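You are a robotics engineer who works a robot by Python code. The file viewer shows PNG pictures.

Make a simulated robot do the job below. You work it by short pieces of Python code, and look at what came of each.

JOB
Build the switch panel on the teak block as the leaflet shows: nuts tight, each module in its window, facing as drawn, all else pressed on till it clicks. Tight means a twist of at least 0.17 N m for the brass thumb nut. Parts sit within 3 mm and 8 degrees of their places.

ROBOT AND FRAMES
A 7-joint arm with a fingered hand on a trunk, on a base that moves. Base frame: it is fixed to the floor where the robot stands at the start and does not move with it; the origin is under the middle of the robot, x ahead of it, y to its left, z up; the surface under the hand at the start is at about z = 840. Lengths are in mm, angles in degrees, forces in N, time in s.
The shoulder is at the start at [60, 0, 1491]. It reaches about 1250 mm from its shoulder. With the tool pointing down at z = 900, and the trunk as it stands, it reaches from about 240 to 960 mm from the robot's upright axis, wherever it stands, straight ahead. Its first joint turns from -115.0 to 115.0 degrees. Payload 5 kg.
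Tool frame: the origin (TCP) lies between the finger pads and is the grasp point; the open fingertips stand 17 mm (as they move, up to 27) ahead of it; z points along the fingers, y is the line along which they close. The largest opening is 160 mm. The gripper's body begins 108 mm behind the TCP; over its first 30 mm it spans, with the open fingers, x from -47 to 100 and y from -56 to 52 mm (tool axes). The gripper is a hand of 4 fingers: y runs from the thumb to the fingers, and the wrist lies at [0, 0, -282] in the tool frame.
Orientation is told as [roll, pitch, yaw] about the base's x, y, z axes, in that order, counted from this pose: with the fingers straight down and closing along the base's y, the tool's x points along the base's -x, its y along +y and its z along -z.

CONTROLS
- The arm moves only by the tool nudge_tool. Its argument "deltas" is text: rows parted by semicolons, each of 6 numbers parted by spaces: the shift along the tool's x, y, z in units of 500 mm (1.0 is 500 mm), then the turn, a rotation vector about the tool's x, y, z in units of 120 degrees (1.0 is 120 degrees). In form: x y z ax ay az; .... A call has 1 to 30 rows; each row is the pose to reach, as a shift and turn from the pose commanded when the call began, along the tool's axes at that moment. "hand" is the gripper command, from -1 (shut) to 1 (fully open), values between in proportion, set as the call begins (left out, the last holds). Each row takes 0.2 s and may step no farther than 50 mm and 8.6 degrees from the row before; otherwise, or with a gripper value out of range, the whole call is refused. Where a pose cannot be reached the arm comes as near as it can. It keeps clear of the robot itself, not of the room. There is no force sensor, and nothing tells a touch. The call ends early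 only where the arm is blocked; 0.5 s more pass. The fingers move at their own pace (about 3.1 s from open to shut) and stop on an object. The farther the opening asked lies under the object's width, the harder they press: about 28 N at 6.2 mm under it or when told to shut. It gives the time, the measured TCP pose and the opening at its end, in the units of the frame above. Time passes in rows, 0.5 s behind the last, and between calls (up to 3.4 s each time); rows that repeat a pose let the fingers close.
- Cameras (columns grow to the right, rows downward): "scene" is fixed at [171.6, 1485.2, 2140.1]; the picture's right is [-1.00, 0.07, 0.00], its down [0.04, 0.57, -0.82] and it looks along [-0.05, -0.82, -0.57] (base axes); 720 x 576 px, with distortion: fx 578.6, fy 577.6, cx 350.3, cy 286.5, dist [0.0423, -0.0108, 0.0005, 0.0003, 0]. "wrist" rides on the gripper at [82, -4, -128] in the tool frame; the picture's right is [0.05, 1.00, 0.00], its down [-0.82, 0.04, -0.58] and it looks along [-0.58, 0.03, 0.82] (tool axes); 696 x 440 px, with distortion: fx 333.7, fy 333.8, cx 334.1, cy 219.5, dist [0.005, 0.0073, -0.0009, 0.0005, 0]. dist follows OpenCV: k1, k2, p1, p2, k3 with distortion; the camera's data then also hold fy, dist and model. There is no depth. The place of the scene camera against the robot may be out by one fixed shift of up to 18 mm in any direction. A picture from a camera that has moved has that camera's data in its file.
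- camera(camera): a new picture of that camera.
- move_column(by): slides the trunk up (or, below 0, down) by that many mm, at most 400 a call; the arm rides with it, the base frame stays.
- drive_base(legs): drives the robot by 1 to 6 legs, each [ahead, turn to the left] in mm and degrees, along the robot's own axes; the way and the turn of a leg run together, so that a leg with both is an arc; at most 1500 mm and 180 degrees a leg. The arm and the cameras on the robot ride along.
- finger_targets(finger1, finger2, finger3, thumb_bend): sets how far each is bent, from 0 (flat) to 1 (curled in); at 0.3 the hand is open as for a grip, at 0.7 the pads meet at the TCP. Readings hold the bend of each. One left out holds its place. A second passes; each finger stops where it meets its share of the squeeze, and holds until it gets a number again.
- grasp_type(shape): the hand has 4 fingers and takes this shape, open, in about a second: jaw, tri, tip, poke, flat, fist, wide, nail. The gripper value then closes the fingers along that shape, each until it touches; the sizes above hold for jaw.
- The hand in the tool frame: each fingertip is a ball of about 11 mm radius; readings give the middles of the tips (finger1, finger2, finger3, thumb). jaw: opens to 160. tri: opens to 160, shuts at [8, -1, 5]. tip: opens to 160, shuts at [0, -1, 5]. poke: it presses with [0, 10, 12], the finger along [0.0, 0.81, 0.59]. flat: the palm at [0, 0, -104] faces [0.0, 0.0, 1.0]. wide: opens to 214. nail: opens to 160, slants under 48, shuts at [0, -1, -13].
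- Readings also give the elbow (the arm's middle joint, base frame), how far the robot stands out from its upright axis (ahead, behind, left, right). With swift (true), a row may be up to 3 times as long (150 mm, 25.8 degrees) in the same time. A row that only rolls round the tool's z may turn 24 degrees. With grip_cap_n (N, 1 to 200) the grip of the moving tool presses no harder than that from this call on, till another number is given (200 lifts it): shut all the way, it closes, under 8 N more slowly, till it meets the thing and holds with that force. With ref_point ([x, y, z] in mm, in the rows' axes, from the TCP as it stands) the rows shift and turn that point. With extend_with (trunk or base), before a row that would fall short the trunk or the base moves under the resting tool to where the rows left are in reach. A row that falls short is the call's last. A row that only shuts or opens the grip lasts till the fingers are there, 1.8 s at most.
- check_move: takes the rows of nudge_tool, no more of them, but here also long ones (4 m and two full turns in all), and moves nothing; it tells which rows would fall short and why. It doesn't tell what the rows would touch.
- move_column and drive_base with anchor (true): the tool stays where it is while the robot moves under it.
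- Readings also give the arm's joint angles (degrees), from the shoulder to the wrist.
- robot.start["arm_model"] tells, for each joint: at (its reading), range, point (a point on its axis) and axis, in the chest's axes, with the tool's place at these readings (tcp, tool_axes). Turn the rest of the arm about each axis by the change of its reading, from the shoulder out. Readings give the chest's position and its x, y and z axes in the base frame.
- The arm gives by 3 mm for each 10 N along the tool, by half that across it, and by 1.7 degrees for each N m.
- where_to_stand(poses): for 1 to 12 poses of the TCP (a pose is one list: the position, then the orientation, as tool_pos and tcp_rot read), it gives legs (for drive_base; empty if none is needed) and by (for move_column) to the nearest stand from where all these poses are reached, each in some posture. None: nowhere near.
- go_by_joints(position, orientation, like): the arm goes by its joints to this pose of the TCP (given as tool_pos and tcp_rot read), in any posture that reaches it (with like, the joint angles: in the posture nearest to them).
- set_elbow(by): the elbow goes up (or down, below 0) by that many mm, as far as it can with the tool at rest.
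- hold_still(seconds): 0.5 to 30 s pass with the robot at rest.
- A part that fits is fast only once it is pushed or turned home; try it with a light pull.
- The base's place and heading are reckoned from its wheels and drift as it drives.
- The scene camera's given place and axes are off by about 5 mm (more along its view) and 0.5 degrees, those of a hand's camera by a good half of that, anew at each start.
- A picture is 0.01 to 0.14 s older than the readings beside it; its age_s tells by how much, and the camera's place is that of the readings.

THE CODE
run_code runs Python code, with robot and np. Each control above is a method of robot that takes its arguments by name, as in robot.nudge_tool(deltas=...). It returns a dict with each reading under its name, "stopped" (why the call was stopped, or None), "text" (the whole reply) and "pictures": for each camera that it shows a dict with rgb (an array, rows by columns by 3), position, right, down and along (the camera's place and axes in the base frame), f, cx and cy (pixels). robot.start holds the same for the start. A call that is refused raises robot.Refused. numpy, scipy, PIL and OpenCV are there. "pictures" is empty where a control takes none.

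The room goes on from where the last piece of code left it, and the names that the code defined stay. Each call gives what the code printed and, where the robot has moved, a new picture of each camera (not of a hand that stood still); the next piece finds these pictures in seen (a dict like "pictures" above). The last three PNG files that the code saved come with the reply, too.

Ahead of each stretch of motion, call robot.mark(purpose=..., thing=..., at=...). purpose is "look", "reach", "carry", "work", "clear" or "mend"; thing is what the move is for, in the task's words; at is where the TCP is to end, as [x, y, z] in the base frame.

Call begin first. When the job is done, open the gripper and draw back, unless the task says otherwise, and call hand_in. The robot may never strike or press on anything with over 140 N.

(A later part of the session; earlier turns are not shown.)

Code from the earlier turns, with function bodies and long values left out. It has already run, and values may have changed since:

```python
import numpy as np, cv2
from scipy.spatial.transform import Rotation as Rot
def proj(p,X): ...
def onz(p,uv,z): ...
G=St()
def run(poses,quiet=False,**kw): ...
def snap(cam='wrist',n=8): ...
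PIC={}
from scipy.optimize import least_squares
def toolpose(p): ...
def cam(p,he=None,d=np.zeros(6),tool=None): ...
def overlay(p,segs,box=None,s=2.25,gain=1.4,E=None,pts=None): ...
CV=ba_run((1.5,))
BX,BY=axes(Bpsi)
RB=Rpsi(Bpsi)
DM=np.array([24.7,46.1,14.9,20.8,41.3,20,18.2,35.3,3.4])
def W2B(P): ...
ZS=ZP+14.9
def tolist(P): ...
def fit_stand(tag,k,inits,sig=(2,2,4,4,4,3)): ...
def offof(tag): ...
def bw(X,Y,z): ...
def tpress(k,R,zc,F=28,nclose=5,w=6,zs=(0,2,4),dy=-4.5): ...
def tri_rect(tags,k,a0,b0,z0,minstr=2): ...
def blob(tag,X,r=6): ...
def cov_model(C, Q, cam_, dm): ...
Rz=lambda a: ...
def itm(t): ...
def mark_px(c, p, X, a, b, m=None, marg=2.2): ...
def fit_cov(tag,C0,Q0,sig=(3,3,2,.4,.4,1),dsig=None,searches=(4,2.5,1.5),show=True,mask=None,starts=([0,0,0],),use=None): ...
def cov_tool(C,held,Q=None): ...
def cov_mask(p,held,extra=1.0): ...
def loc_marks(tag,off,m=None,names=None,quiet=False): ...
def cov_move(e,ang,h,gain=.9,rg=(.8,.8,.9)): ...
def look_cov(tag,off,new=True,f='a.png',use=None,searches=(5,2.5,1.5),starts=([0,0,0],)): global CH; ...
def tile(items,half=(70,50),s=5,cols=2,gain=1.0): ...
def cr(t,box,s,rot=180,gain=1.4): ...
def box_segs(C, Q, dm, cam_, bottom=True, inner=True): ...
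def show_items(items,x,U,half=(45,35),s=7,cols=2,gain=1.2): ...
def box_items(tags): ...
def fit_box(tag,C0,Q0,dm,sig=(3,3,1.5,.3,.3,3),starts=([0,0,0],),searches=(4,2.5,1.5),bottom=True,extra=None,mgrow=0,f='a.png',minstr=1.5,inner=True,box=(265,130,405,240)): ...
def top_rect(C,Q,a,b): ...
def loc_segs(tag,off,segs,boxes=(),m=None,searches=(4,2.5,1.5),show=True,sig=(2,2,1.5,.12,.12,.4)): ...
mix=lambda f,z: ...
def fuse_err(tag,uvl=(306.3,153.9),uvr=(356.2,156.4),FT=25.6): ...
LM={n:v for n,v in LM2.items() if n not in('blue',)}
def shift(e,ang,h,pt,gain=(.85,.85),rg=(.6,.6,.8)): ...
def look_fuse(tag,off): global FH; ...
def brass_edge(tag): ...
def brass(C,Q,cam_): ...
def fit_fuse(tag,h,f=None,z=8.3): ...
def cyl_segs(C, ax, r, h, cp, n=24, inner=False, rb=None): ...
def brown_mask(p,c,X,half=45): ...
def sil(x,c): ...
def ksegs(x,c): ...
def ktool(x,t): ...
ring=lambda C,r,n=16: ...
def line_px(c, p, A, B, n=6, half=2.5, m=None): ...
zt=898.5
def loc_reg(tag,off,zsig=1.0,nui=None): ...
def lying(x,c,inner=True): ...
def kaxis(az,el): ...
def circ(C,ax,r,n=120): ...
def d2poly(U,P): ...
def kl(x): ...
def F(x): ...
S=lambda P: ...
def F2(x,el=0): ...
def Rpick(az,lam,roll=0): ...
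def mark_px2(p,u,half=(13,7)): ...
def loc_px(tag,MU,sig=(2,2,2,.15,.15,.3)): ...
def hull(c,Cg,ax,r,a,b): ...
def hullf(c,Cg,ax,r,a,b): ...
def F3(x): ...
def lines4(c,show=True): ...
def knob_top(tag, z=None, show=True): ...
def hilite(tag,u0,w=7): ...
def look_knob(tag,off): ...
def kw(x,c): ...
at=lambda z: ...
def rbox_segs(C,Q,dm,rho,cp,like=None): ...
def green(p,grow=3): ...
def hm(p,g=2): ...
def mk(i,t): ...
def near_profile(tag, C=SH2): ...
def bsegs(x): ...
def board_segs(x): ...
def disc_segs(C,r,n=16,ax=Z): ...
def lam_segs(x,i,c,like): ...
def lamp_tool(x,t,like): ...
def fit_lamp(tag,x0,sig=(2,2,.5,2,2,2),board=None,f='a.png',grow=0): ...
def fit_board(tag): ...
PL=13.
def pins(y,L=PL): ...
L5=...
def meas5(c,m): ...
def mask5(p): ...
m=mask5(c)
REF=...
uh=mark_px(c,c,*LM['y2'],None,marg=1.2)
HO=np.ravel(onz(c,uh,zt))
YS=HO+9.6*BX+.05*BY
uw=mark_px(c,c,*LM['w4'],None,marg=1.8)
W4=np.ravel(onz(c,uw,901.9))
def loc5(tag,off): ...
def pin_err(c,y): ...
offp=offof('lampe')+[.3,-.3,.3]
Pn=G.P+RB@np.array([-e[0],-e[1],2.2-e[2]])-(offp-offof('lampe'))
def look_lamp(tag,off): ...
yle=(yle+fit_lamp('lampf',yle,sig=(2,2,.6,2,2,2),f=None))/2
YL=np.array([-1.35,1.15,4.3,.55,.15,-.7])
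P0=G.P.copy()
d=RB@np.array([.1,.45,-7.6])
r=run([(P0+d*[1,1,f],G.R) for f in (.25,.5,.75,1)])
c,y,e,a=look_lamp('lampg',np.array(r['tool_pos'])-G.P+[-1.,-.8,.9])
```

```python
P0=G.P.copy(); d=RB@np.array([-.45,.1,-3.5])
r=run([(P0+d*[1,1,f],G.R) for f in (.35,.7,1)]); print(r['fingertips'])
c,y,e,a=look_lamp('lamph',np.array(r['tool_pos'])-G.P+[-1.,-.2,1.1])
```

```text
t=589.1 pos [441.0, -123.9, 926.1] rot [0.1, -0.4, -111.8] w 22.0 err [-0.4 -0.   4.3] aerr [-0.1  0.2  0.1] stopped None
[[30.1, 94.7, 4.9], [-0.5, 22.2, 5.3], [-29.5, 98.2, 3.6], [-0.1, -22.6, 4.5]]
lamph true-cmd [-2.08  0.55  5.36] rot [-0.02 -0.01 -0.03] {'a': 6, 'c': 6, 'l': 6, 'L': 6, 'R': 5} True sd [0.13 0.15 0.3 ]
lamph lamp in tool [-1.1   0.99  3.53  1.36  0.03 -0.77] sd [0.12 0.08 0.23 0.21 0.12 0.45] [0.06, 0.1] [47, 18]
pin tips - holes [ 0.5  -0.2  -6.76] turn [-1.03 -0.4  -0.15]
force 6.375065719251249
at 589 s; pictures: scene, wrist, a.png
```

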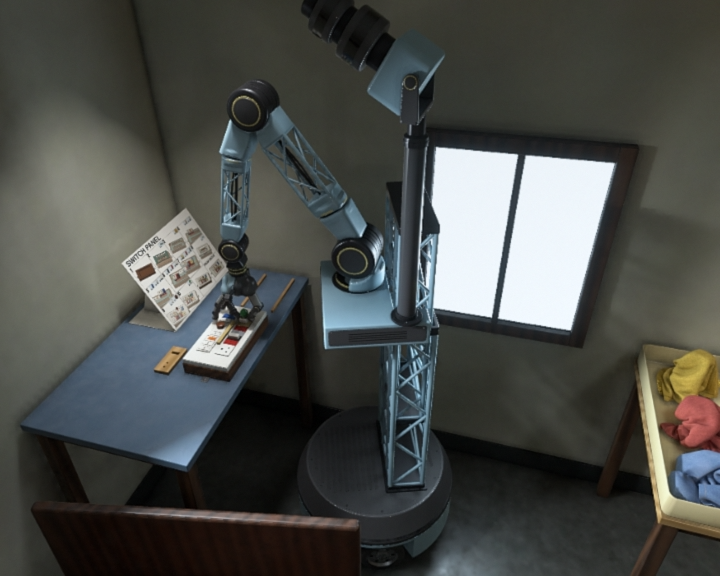

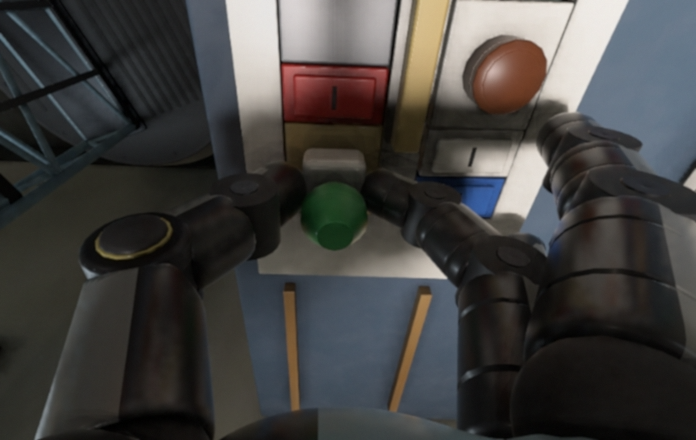

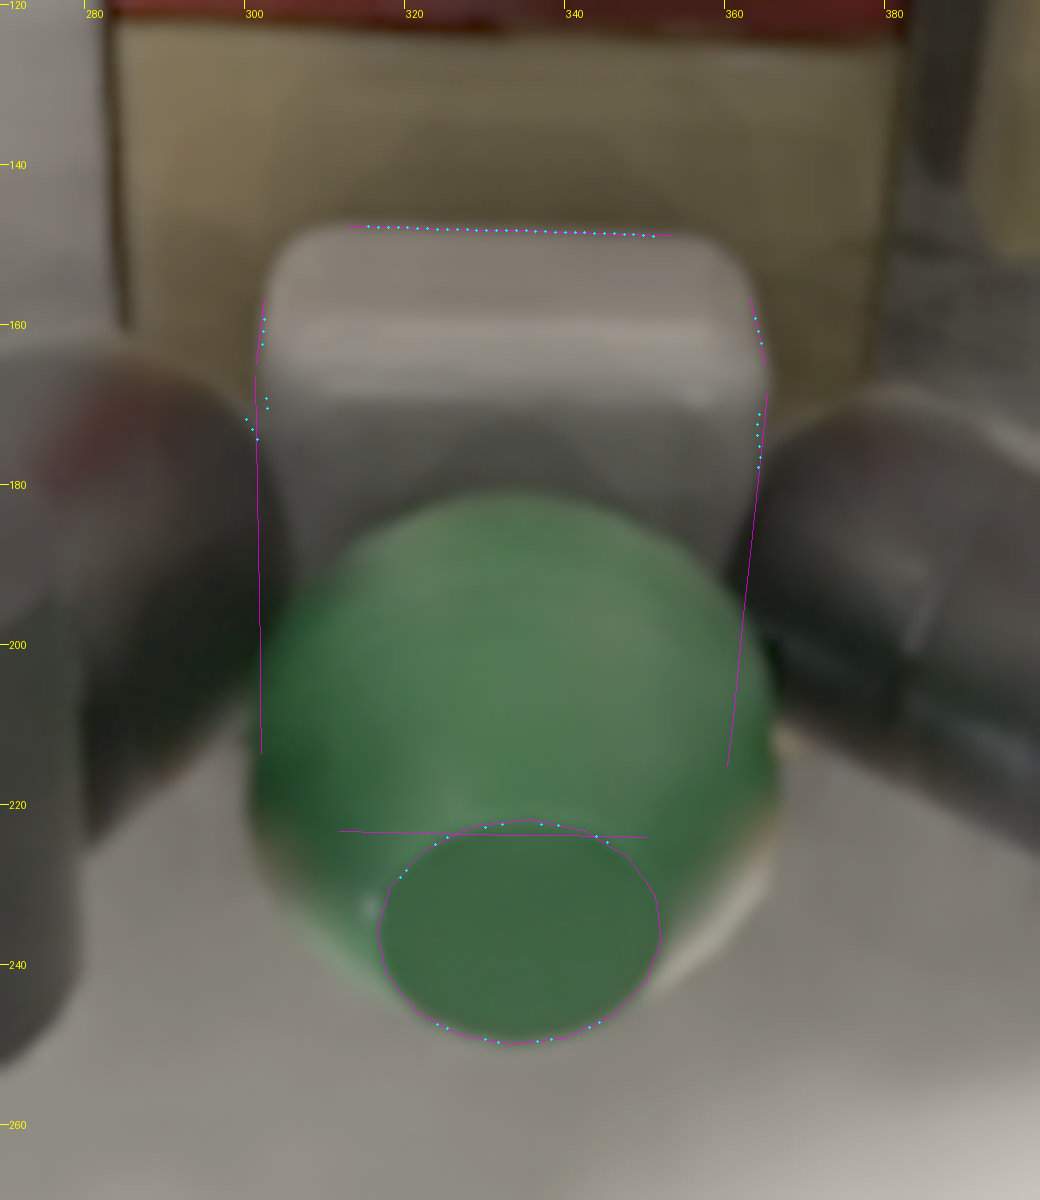

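```python
P0=G.P.copy(); d=RB@np.array([-.3,.3,-12.5])
r=run([(P0+d*f,G.R) for f in (.15,.35,.55,.75,.92,1)],grip_cap_n=22); print(r['fingertips'])
c,y,e,a=look_lamp('lampi',np.array(r['tool_pos'])-G.P+[-1.2,0,1.1]); print('TCP',W2B(c['T'][0]),'base bottom above socket',e[2]+PL)
```

```text
t=590.5 pos [440.3, -122.1, 918.1] rot [0.1, -0.4, -111.9] w 23.6 err [-1.5  1.6  8.8] aerr [-0.1  0.2  0. ] stopped None
[[30.1, 94.7, 4.9], [0.2, 20.9, 5.3], [-29.9, 95.3, 3.9], [-0.1, -22.6, 4.5]]
lampi true-cmd [-2.71  0.69  9.98] rot [ 0.   -0.05 -0.09] {'a': 6, 'c': 6, 'l': 5, 'L': 6, 'R': 3} True sd [0.13 0.16 0.34]
lampi lamp in tool [-1.45  0.84  2.33  0.41  0.33 -0.77] sd [0.12 0.08 0.22 0.2  0.12 0.44] [0.05, 0.11] [41, 20]
pin tips - holes [  0.46  -0.17 -13.44] turn [-0.04 -0.06 -0.24]
force 21.76188879088386
TCP [ 76.14 -34.5  919.26] base bottom above socket -0.4444176663912458
at 591 s; pictures: scene, wrist, a.png
```

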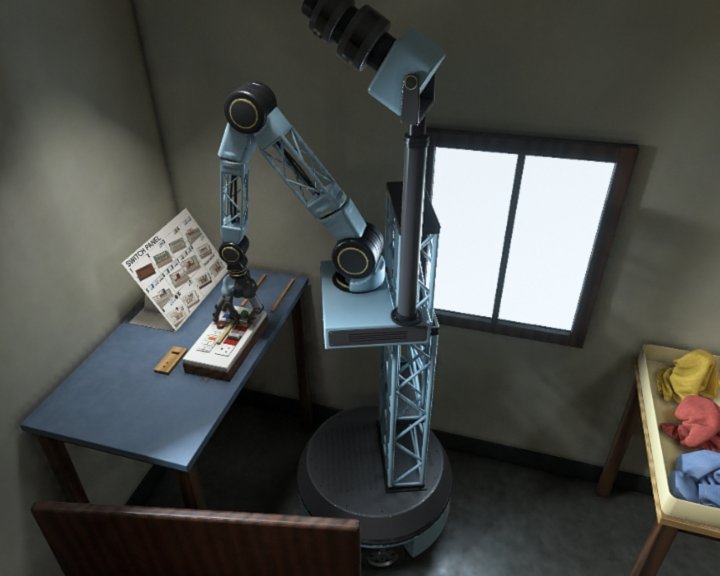

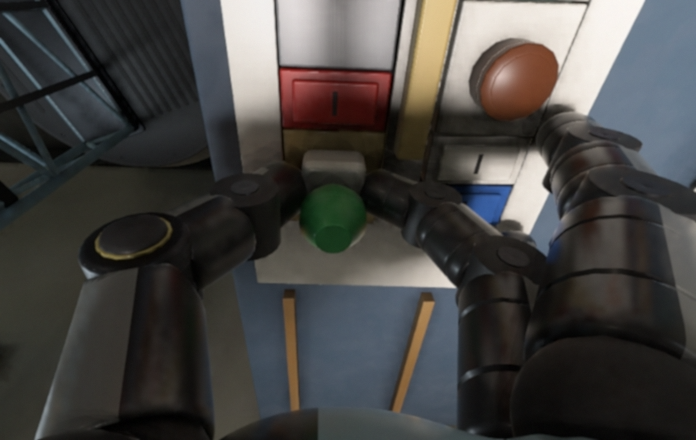

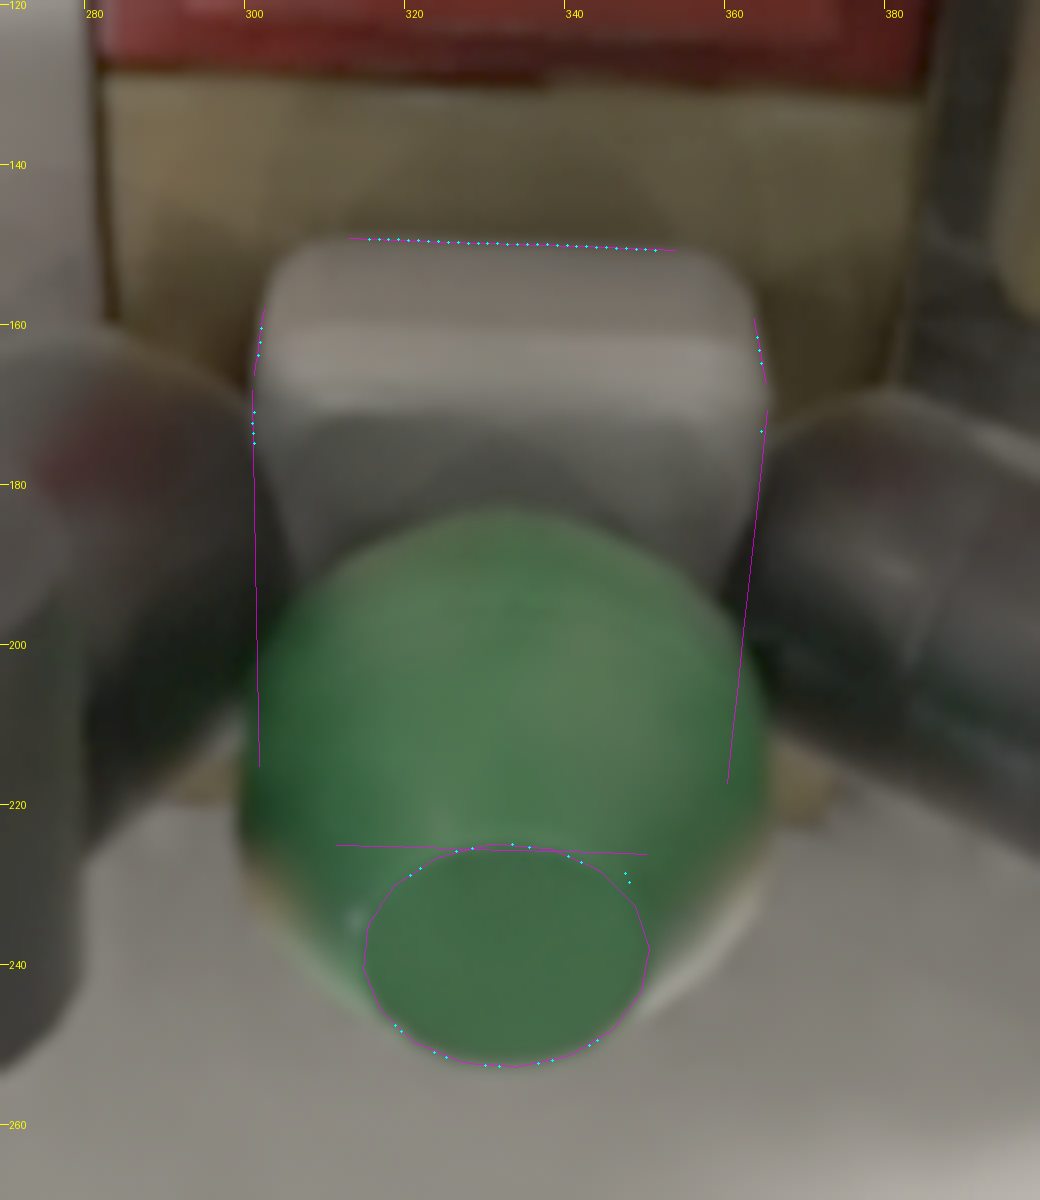

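```python
P0=G.P.copy(); r=run([(P0+[0,0,z],G.R) for z in (-1.8,-2.2,2,6.5,9,10.1)]); print(r['fingertips'])
c,y,e,a=look_lamp('lampj',np.array(r['tool_pos'])-G.P+[-1.2,0,1.1]); print('TCP',W2B(c['T'][0]),'base bottom above socket',e[2]+PL)
for t in('lampi','lampj'):
    cc=CV[t]; p=PIC[t]; g=p['rgbf'].mean(2)[140:158,322:344].mean(1); v=140+np.interp(np.gradient(g).argmax(),np.arange(18),np.arange(18)); k=np.clip(np.gradient(g)-np.gradient(g).max()*.4,0,None); v=140+(k*np.arange(18)).sum()/k.sum()
    print(t,'near edge v',round(v,2),'on socket plane at',W2B(np.ravel(onz(cc,np.array([333,v]),zt))))
```

```text
t=592.1 pos [440.3, -122.5, 923.7] rot [0.1, -0.4, -111.9] w 23.1 err [-1.5  1.2  4.3] aerr [-0.1  0.2  0. ] stopped None
[[30.3, 94.5, 5.4], [0.0, 21.9, 6.0], [-29.9, 95.3, 3.9], [-0.1, -22.6, 4.5]]
lampj true-cmd [-2.44  0.49  4.87] rot [ 0.01 -0.03 -0.05] {'a': 6, 'c': 6, 'l': 6, 'L': 6, 'R': 3} True sd [0.13 0.16 0.33]
lampj lamp in tool [-1.3   0.93  3.42  0.6   0.21 -0.27] sd [0.12 0.08 0.23 0.18 0.12 0.44] [0.06, 0.12] [46, 20]
pin tips - holes [ 0.48  0.04 -9.55] turn [-0.4  -0.2  -0.67]
force 4.737710003220172
TCP [ 76.23 -34.17 924.25] base bottom above socket 3.454961829256149
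lampi near edge v 150.02 on socket plane at [ 62.   -33.85 898.5 ]
lampj near edge v 148.83 on socket plane at [ 63.67 -33.54 898.5 ]
at 592 s; pictures: scene, wrist, a.png
```

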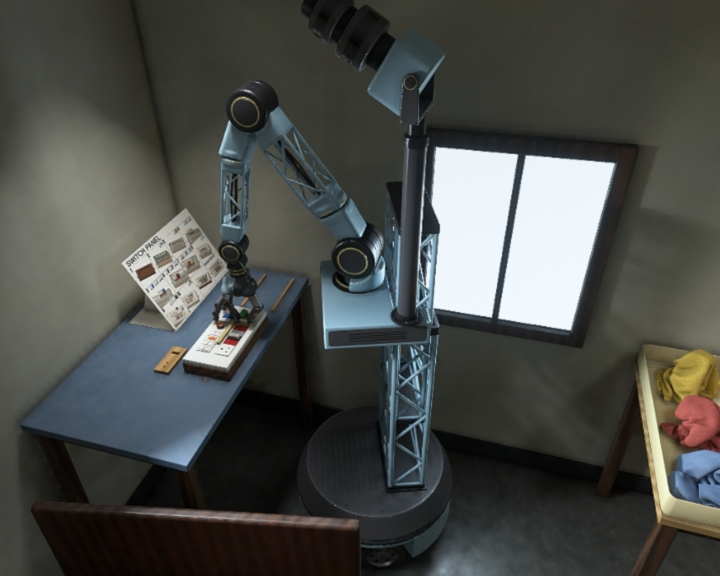

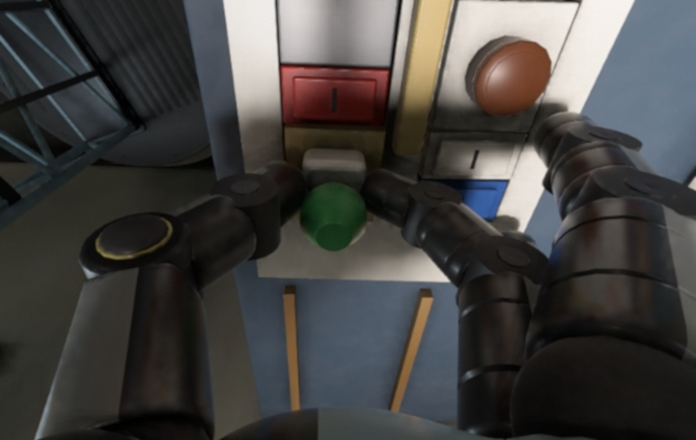

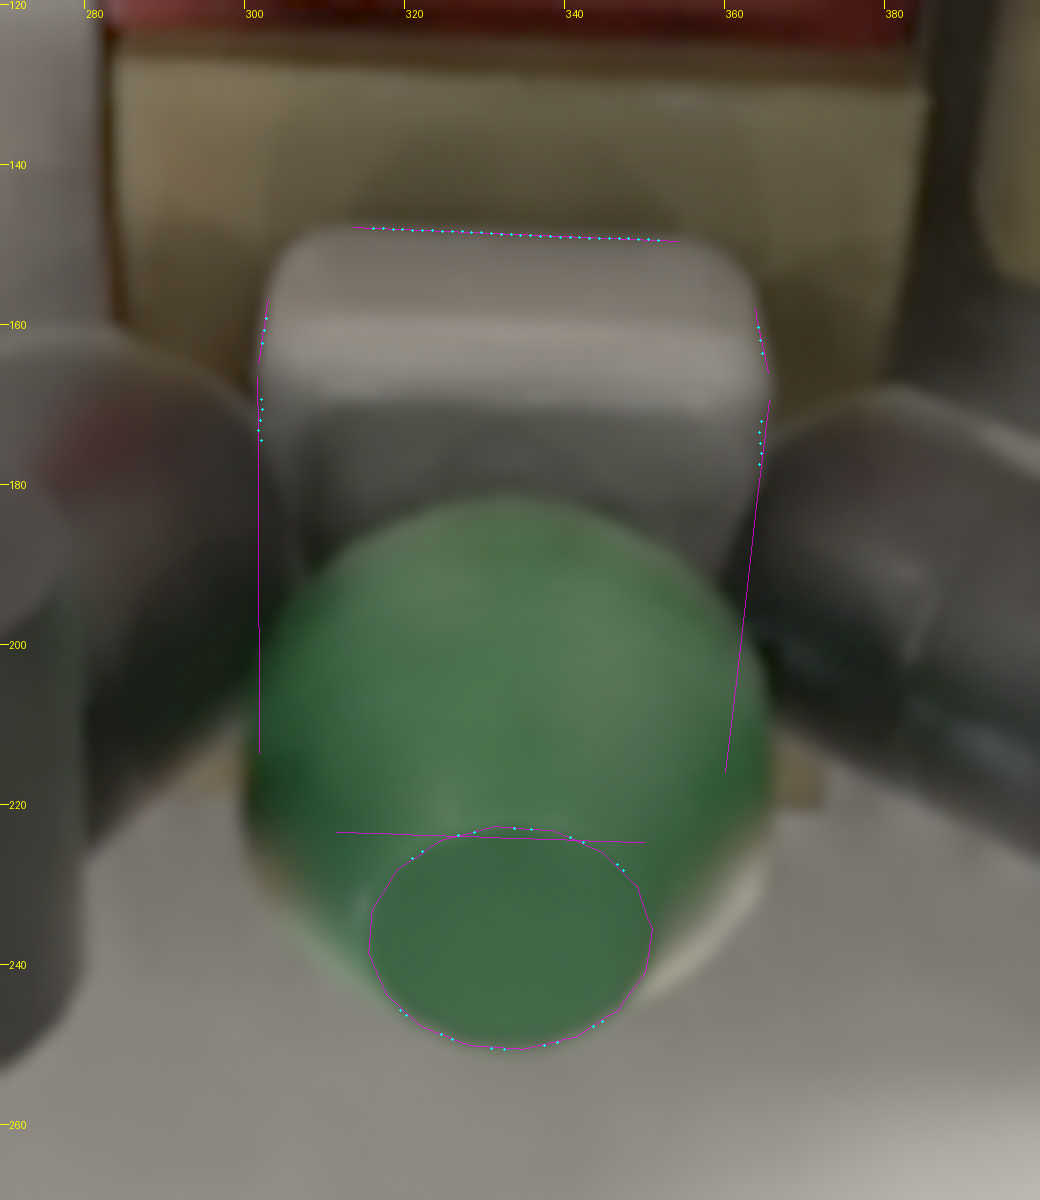

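```python
print(DM['yellow'] if 'yellow' in DM else DM, ZS)
for t in ['bluef','blueg','blueh','bluei','bluej','bluek','bluel','bluem','yellowd','yellowe','yellowf','yellowr','yellowt','yellowg','yellowh','yellowi','yellowj']:
    print(t,W2B(CV[t]['T'][0]).round(1),offof(t).round(1),PIC[t]['tips'][1].round(0),PIC[t]['tips'][3].round(0))
overlay(CV['lampj'],[(A,B) for A,B,i in L5.values()],(260,95,410,235),9,2.2).save('a.png')
```

```text
[24.7 46.1 14.9 20.8 41.3 20.  18.2 35.3  3.4] 897.4
bluef [ 91.1  35.8 906.5] [ 0.5 -0.9 -3. ] [ 1. 32.  6.] [ -0. -33.   4.]
blueg [ 90.9  35.7 908.2] [ 0.5 -0.7 -3.5] [ 1. 32.  6.] [ -0. -33.   4.]
blueh [ 91.1  36.2 927.3] [ 0.8 -1.1 -1.4] [ 1. 32.  6.] [  0. -32.   4.]
bluei [ 91.2  36.  909.3] [ 0.8 -1.2  1.1] [ 1. 32.  6.] [  0. -32.   4.]
bluej [ 91.1  37.  901. ] [ 1.8 -1.4 10.3] [ 0. 32.  5.] [ -0. -30.   2.]
bluek [ 91.2  35.7 903.8] [ 0.5 -1.  -4.2] [ 0. 30.  6.] [ -0. -31.   3.]
bluel [ 91.3  35.6 906.5] [ 0.4 -1.2 -3.8] [ 0. 30.  6.] [ -0. -31.   4.]
bluem [ 90.5  35.9 902.7] [ 1.  -0.5 -2.9] [ 0. 30.  6.] [  0. -33.   3.]
yellowd [ 75.9 -31.6 920.1] [-0.1 -0.1  2.6] [ 0. 31.  6.] [  1. -33.   4.]
yellowe [ 76.3 -32.6 907.4] [-0.4  0.   2.9] [ 0. 31.  6.] [  0. -32.   4.]
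yellowf [ 76.9 -32.6 906.6] [-0.3 -0.6  4.5] [ 0. 31.  6.] [  0. -32.   4.]
yellowr [ 76.  -34.8 927.3] [-0.7  0.5  2.1] [ 0. 35.  6.] [  0. -37.   5.]
yellowt [ 77.4 -34.9 917.2] [ 1.6 -0.4 13.3] [1. 9. 5.] [ -0. -13.   2.]
yellowg [ 77.4 -34.9 909.3] [-0.1 -0.1  3.6] [-0. 34.  5.] [  0. -35.   4.]
yellowh [ 77.6 -33.3 908.2] [-0.7 -0.   2.5] [-0. 30.  7.] [ -0. -32.   4.]
yellowi [ 78.  -33.4 910.5] [-1.  -0.4  1.5] [ 0. 29.  6.] [ -0. -31.   3.]
yellowj [ 65.1 -33.8 946.8] [0.4 0.  1.8] [-0. 37.  6.] [  1. -38.   4.]
at 592 s; pictures: a.png
```

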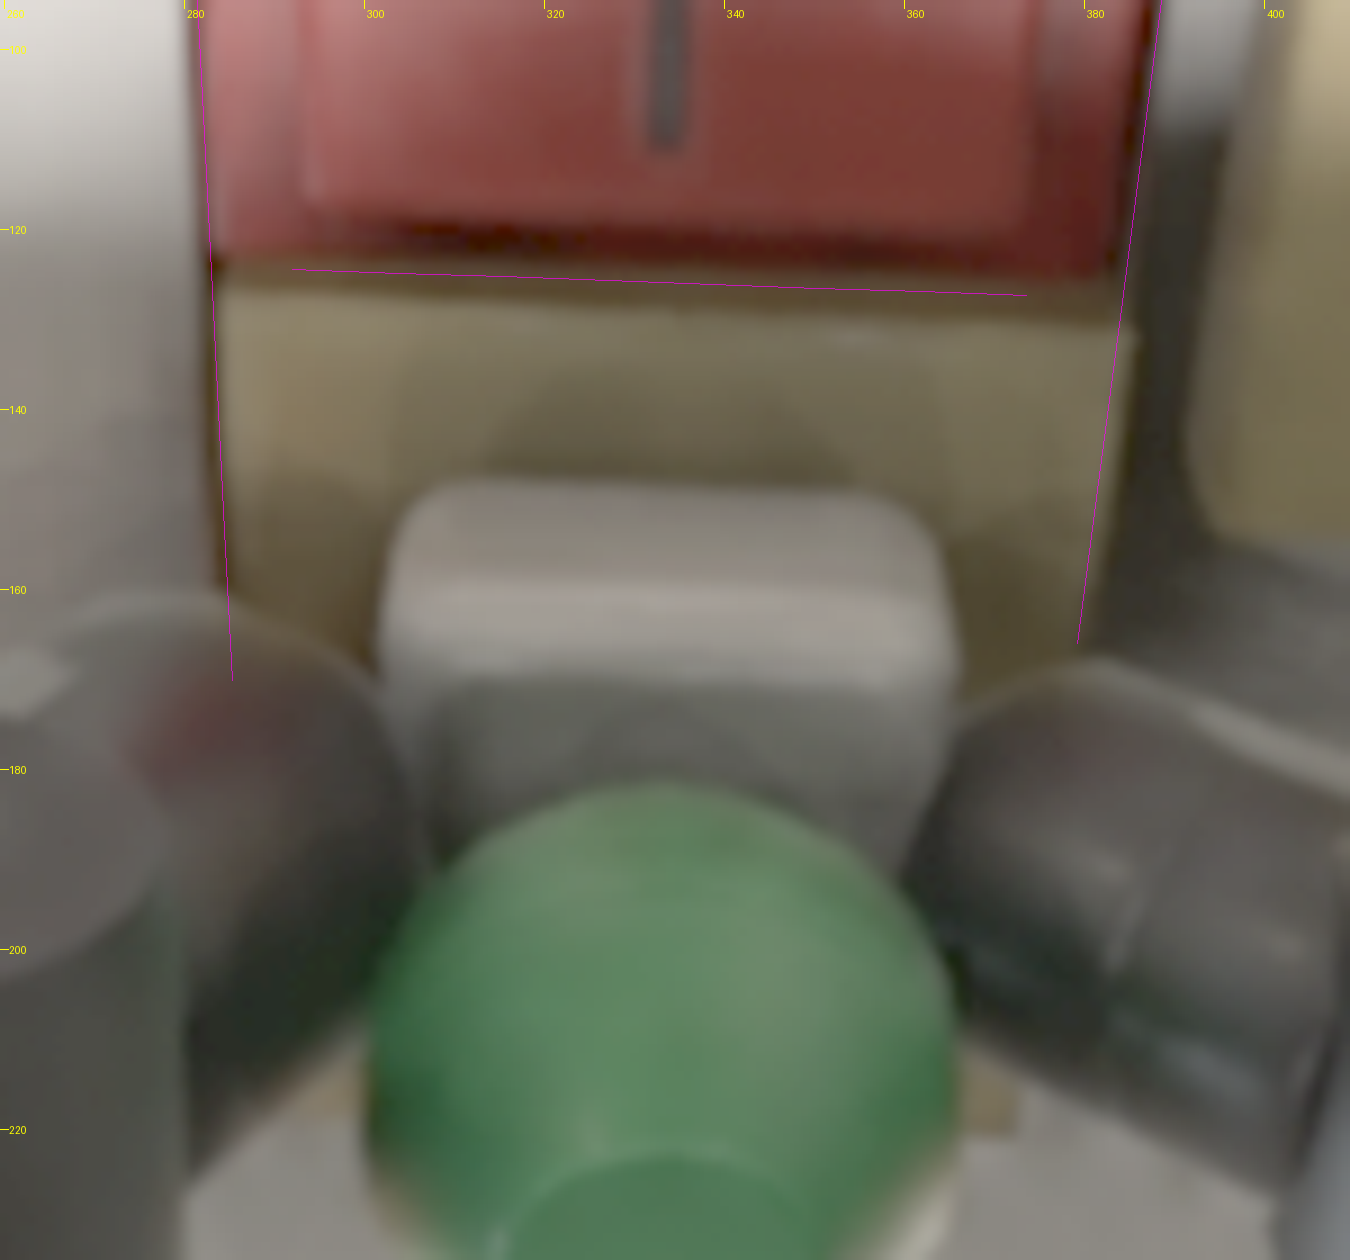

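```python
robot.mark(purpose='mend',thing='yellow socket',at=tolist(YS+[0,0,21.8]))
P0=G.P.copy(); r=run([(P0+[0,0,z],G.R) for z in (2.5,5.5,7.5)]); print(r['fingertips'])
c,y,e,a=look_lamp('lampk',np.array(r['tool_pos'])-G.P+[-1.,-.5,.8]); print('TCP',W2B(c['T'][0]),'base bottom above seat',e[2]+PL)
overlay(c,[(A,B) for A,B,i in L5.values()],(260,95,410,235),9,2.2).save('b.png')
```

```text
t=593.3 pos [439.7, -122.9, 930.7] rot [0.1, -0.4, -112.0] w 23.1 err [-2.1  0.8  3.8] aerr [-0.1  0.2 -0.1] stopped None
[[30.3, 94.5, 5.4], [0.0, 21.9, 6.0], [-29.9, 95.3, 3.9], [-0.1, -22.6, 4.5]]
lampk true-cmd [-2.66  0.75  4.49] rot [-0.02 -0.02 -0.13] {'a': 6, 'c': 6, 'l': 4, 'L': 6, 'R': 5} True sd [0.14 0.17 0.34]
lampk lamp in tool [-1.32  1.    3.5   0.43  0.29 -0.46] sd [0.12 0.08 0.22 0.17 0.12 0.43] [0.06, 0.12] [46, 20]
pin tips - holes [ 0.36 -0.09 -2.51] turn [-0.23 -0.22 -0.56]
force 3.457813570265671
TCP [ 76.07 -34.47 931.36] base bottom above seat 10.490606020943915
at 593 s; pictures: scene, wrist, a.png, b.png
```

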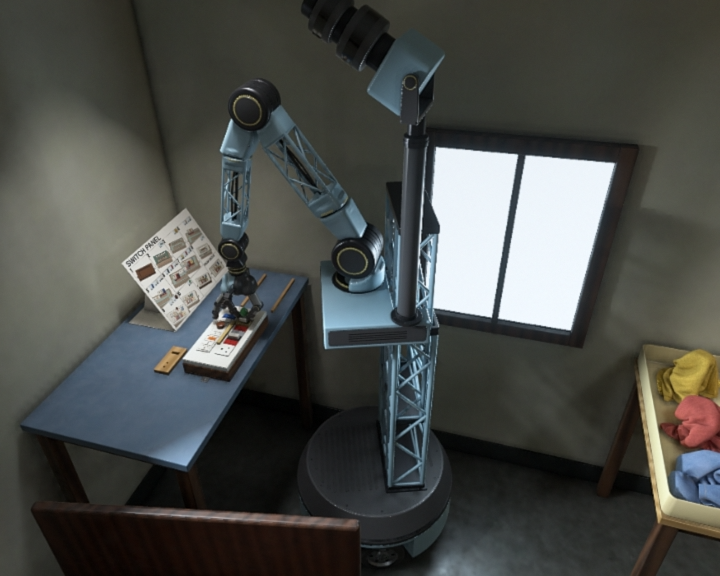

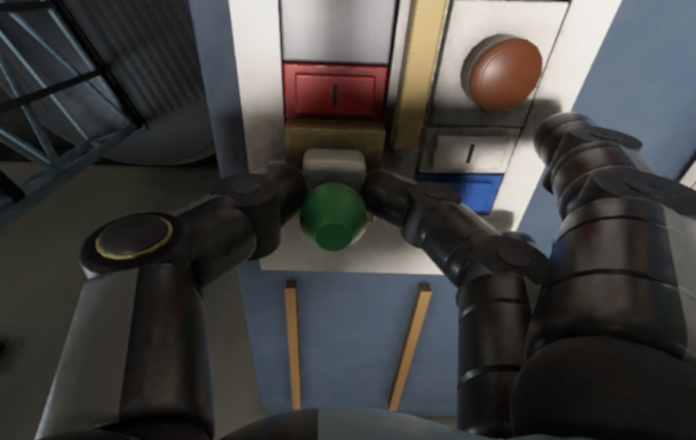

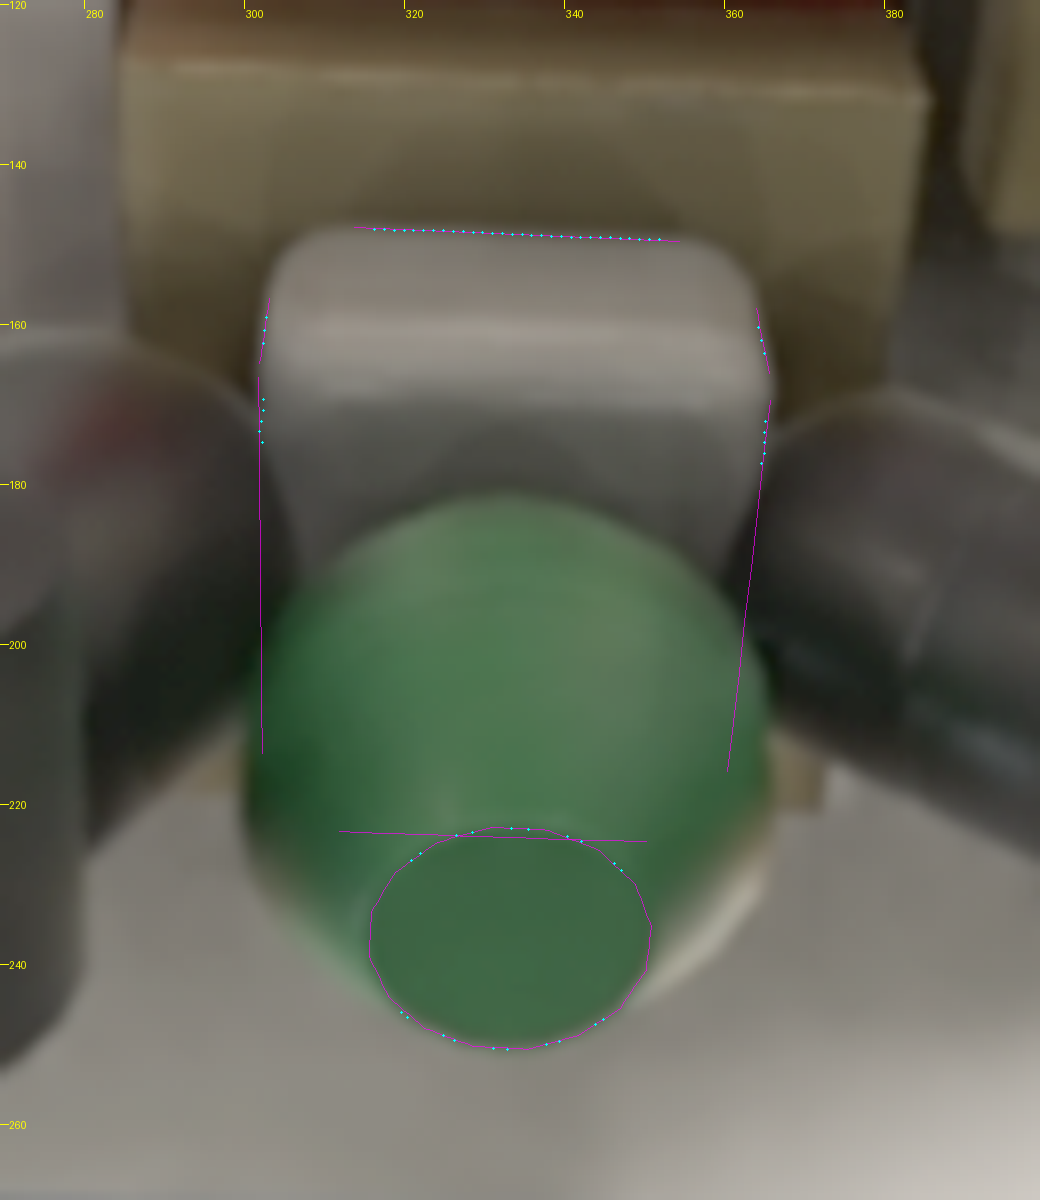

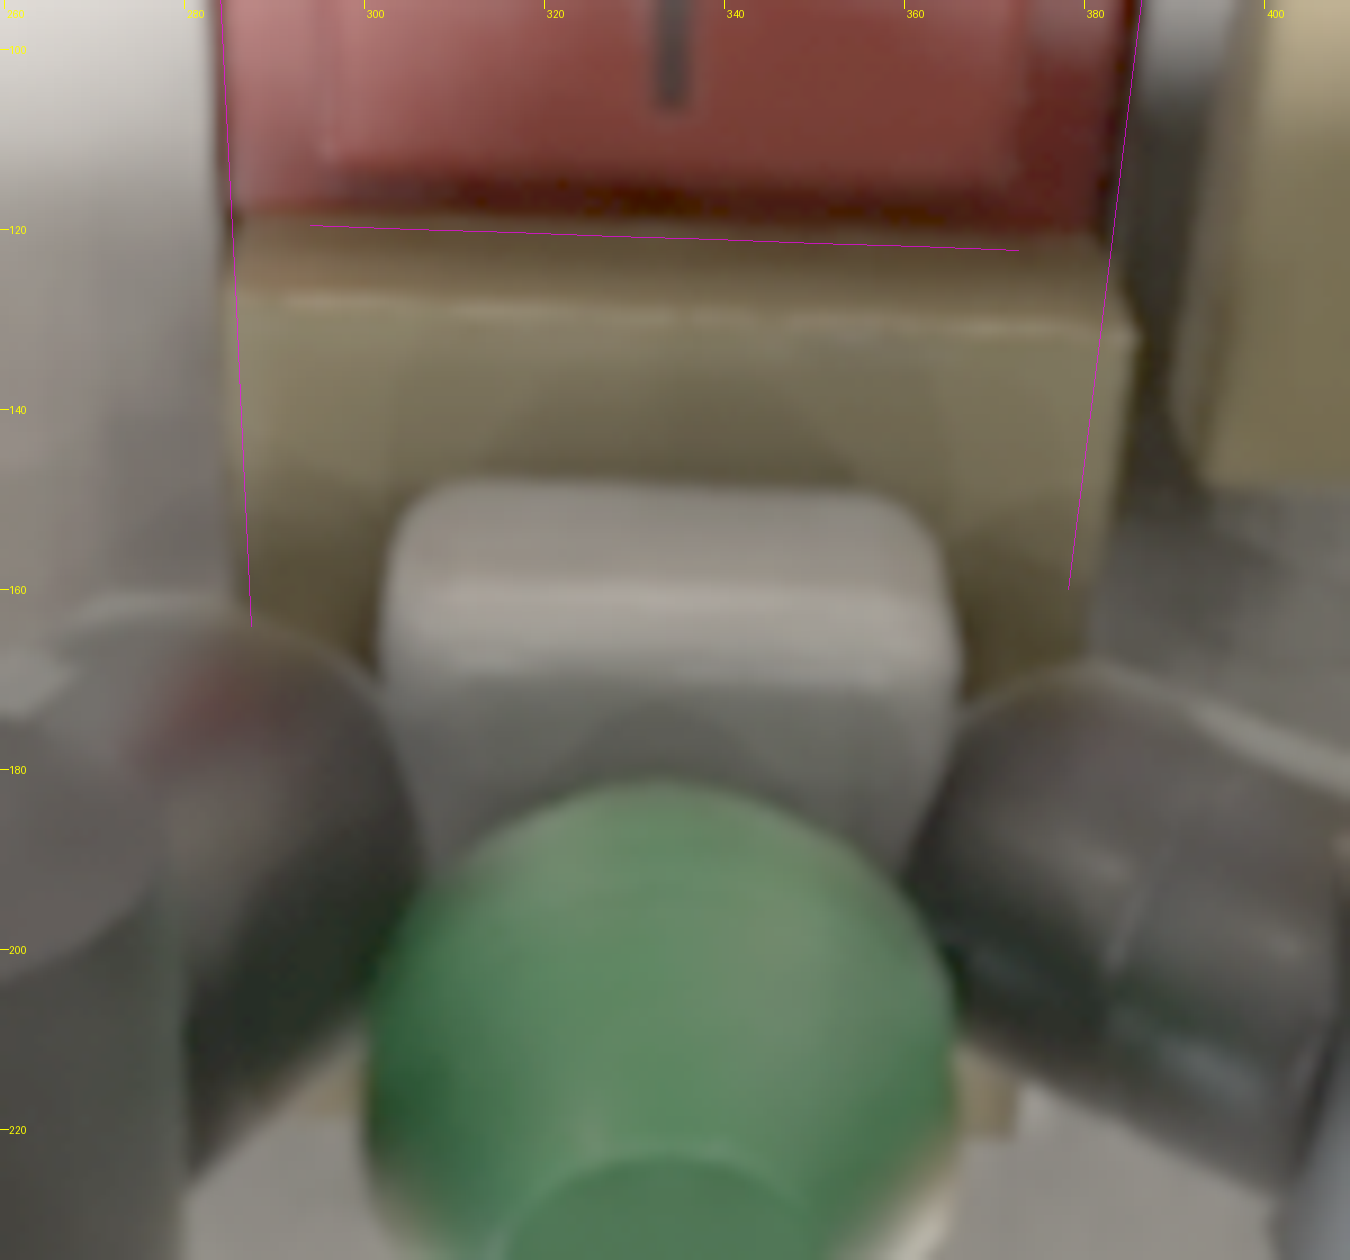

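```python
G.free=4.6; P0=G.P.copy(); r=run([(P0+[0,0,z],G.R) for z in (-3,-6.5,-9.3)]); print(r['fingertips'],r['chest position'])
c,y,e,a=look_lamp('lampl',np.array(r['tool_pos'])-G.P+[-1.,-.3,1.]); print('TCP',W2B(c['T'][0]),'base bottom above seat',e[2]+PL+.44)
overlay(c,[(A,B) for A,B,i in L5.values()],(260,95,410,235),9,2.2).save('a.png')
print([(l[2]['chest position'][2],round(l[2]['tool_pos'][2]-l[0][2],1)) for l in G.log[-9:]])
```

```text
t=594.3 pos [440.0, -122.3, 918.1] rot [0.0, -0.4, -112.0] w 23.1 err [-1.8  1.4  0.5] aerr [-0.1  0.3 -0.1] stopped None
[[30.3, 94.5, 5.4], [0.0, 21.9, 6.0], [-29.9, 95.3, 3.9], [-0.1, -22.6, 4.5]] [-2.4, 0.4, 1242.7]
lampl true-cmd [-2.68  0.46  2.95] rot [ 0.   -0.05 -0.06] {'a': 6, 'c': 6, 'l': 5, 'L': 6, 'R': 3} True sd [0.12 0.15 0.33]
lampl lamp in tool [-1.23  0.96  3.31  0.69  0.22 -0.37] sd [0.11 0.08 0.21 0.21 0.11 0.45] [0.09, 0.14] [46, 18]
pin tips - holes [  0.42  -0.12 -13.16] turn [-0.38 -0.03 -0.61]
force -5.484586896698449
TCP [ 76.35 -34.39 920.53] base bottom above seat 0.2818150371850288
[(1242.8, np.float64(3.4)), (1242.3, np.float64(2.3)), (1242.3, np.float64(2.4)), (1242.4, np.float64(2.8)), (1242.4, np.float64(4.3)), (1243.1, np.float64(8.8)), (1242.7, np.float64(4.3)), (1242.7, np.float64(3.8)), (1242.7, np.float64(0.5))]
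at 594 s; pictures: scene, wrist, a.png
```

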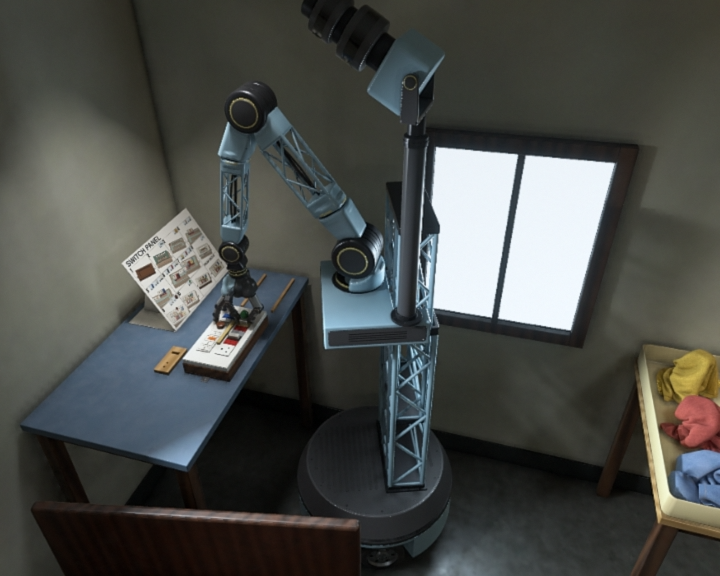

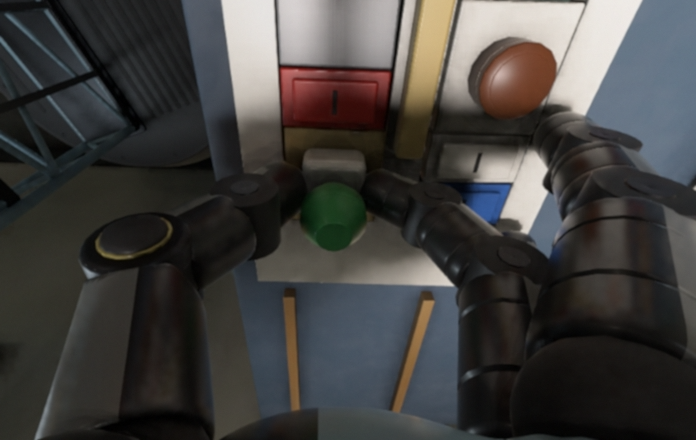

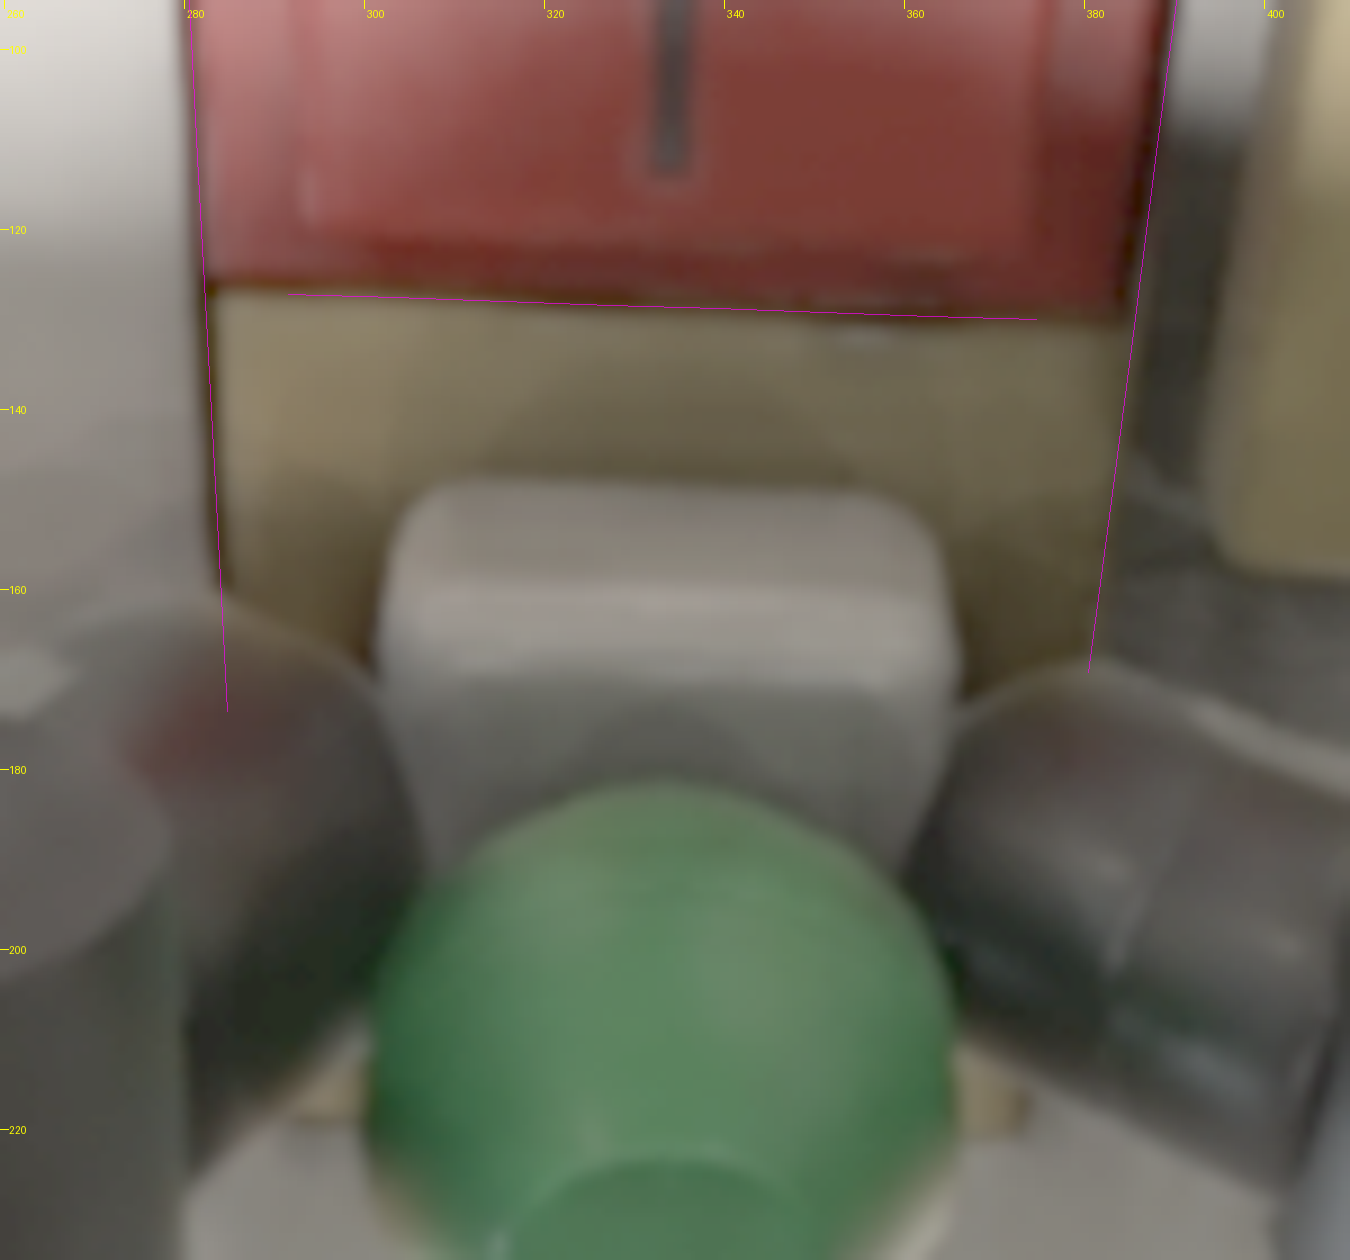

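```python
for k in ['yellow','grey','red2','red1','w4','w3','reg','orange']:
    for sfx in ('r','t'):
        if k+sfx in CV:
            try: fit_stand(k+sfx,k,[[0,0,ZS+z,0,0,0] for z in (0,2,4)],sig=(.6,1,4,2,1,1))
            except Exception as e: print(k+sfx,'ERR',e)
for t in ('yellowg','yellowh','yellowi'):
    try: fit_stand(t,'yellow',[[0,0,ZS+z,0,0,0] for z in (0,2)],sig=(.6,1,4,2,1,1))
    except Exception as e: print(t,'ERR',e)
for t in ('bluee','bluef','blueg','bluei','bluej','bluek','bluel','bluem'):
    try: fit_stand(t,'blue',[[0,0,ZS+z,0,0,0] for z in (0,2,4,6)],sig=(.6,1,4,2,1,1))
    except Exception as e: print(t,'ERR',e)
for t in ('bluee','bluef','blueg','blueh','bluei','bluej','bluek','bluel','bluem'): print(t,np.round(PIC[t]['cmd'][0][2],1),np.round(CV[t]['T'][0][2],1))
```

```text
yellowr yellow offset [ 1.   -0.05] above seat 2.00 tilt [-0.48  0.88  0.21] sd [0.07 0.03 0.12 0.32 0.37 0.09]
yellowt yellow offset [ 1.08 -0.06] above seat 1.74 tilt [-0.74  0.92  0.21] sd [0.07 0.04 0.13 0.57 0.35 0.2 ]
greyr grey offset [-0.28 -0.59] above seat 5.75 tilt [ 0.34 -0.51  0.17] sd [0.2  0.04 0.19 0.41 0.83 0.29]
greyt grey offset [-0.43 -0.59] above seat 1.07 tilt [-0.01  0.14 -0.5 ] sd [0.32 0.15 0.31 1.85 0.98 0.67]
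red2r red2 offset [ 1.04 -0.79] above seat 7.52 tilt [ 1.88 -0.07 -0.34] sd [0.19 0.04 0.24 0.55 0.87 0.28]
red2t red2 offset [-0.33 -0.48] above seat 1.76 tilt [-0.14 -0.06 -0.54] sd [0.3  0.15 0.35 1.86 0.98 0.67]
red1t red1 offset [-0.09 -0.43] above seat 1.86 tilt [-1.09  0.62  0.31] sd [0.29 0.15 0.38 1.83 0.94 0.67]
yellowg yellow offset [ 1.18 -0.1 ] above seat 1.84 tilt [-0.07  1.12  0.07] sd [0.05 0.03 0.11 0.26 0.28 0.09]
yellowh yellow offset [ 1.17 -0.05] above seat 1.90 tilt [-0.27  0.96 -0.  ] sd [0.05 0.03 0.12 0.26 0.27 0.09]
yellowi yellow offset [ 1.24 -0.01] above seat 2.01 tilt [-0.15  1.02  0.01] sd [0.05 0.03 0.12 0.26 0.28 0.09]
bluee blue offset [-0.03 -0.49] above seat -0.58 tilt [0.17 0.14 0.39] sd [0.16 0.06 0.16 0.45 0.8  0.24]
bluef blue offset [-0.1  -0.33] above seat 0.87 tilt [-0.15 -0.17  0.75] sd [0.16 0.06 0.16 0.47 0.81 0.26]
blueg blue offset [-0.48 -0.42] above seat 2.08 tilt [0.58 1.27 0.18] sd [0.17 0.05 0.17 0.47 0.77 0.25]
bluei blue offset [-0.03 -0.08] above seat 4.95 tilt [0.05 0.2  0.12] sd [0.16 0.06 0.16 0.45 0.8  0.24]
bluej blue offset [ 0.08 -0.51] above seat -0.37 tilt [0.43 0.57 0.24] sd [0.15 0.05 0.16 0.43 0.79 0.23]
bluek blue offset [-0.05 -0.6 ] above seat -0.64 tilt [1.02 0.73 0.05] sd [0.17 0.06 0.17 0.47 0.79 0.25]
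bluel blue offset [-0.02 -0.5 ] above seat 1.75 tilt [0.84 0.77 0.34] sd [0.17 0.06 0.17 0.47 0.79 0.25]
bluem blue offset [-0.72 -0.54] above seat -1.35 tilt [ 0.92  0.7  -0.03] sd [0.16 0.05 0.16 0.44 0.78 0.23]
bluee 898.5 903.0
bluef 909.5 906.5
blueg 911.7 908.2
blueh 928.7 927.3
bluei 908.2 909.3
bluej 890.7 901.0
bluek 908.0 903.8
bluel 910.3 906.5
bluem 905.6 902.7
at 594 s; pictures: a.png
```

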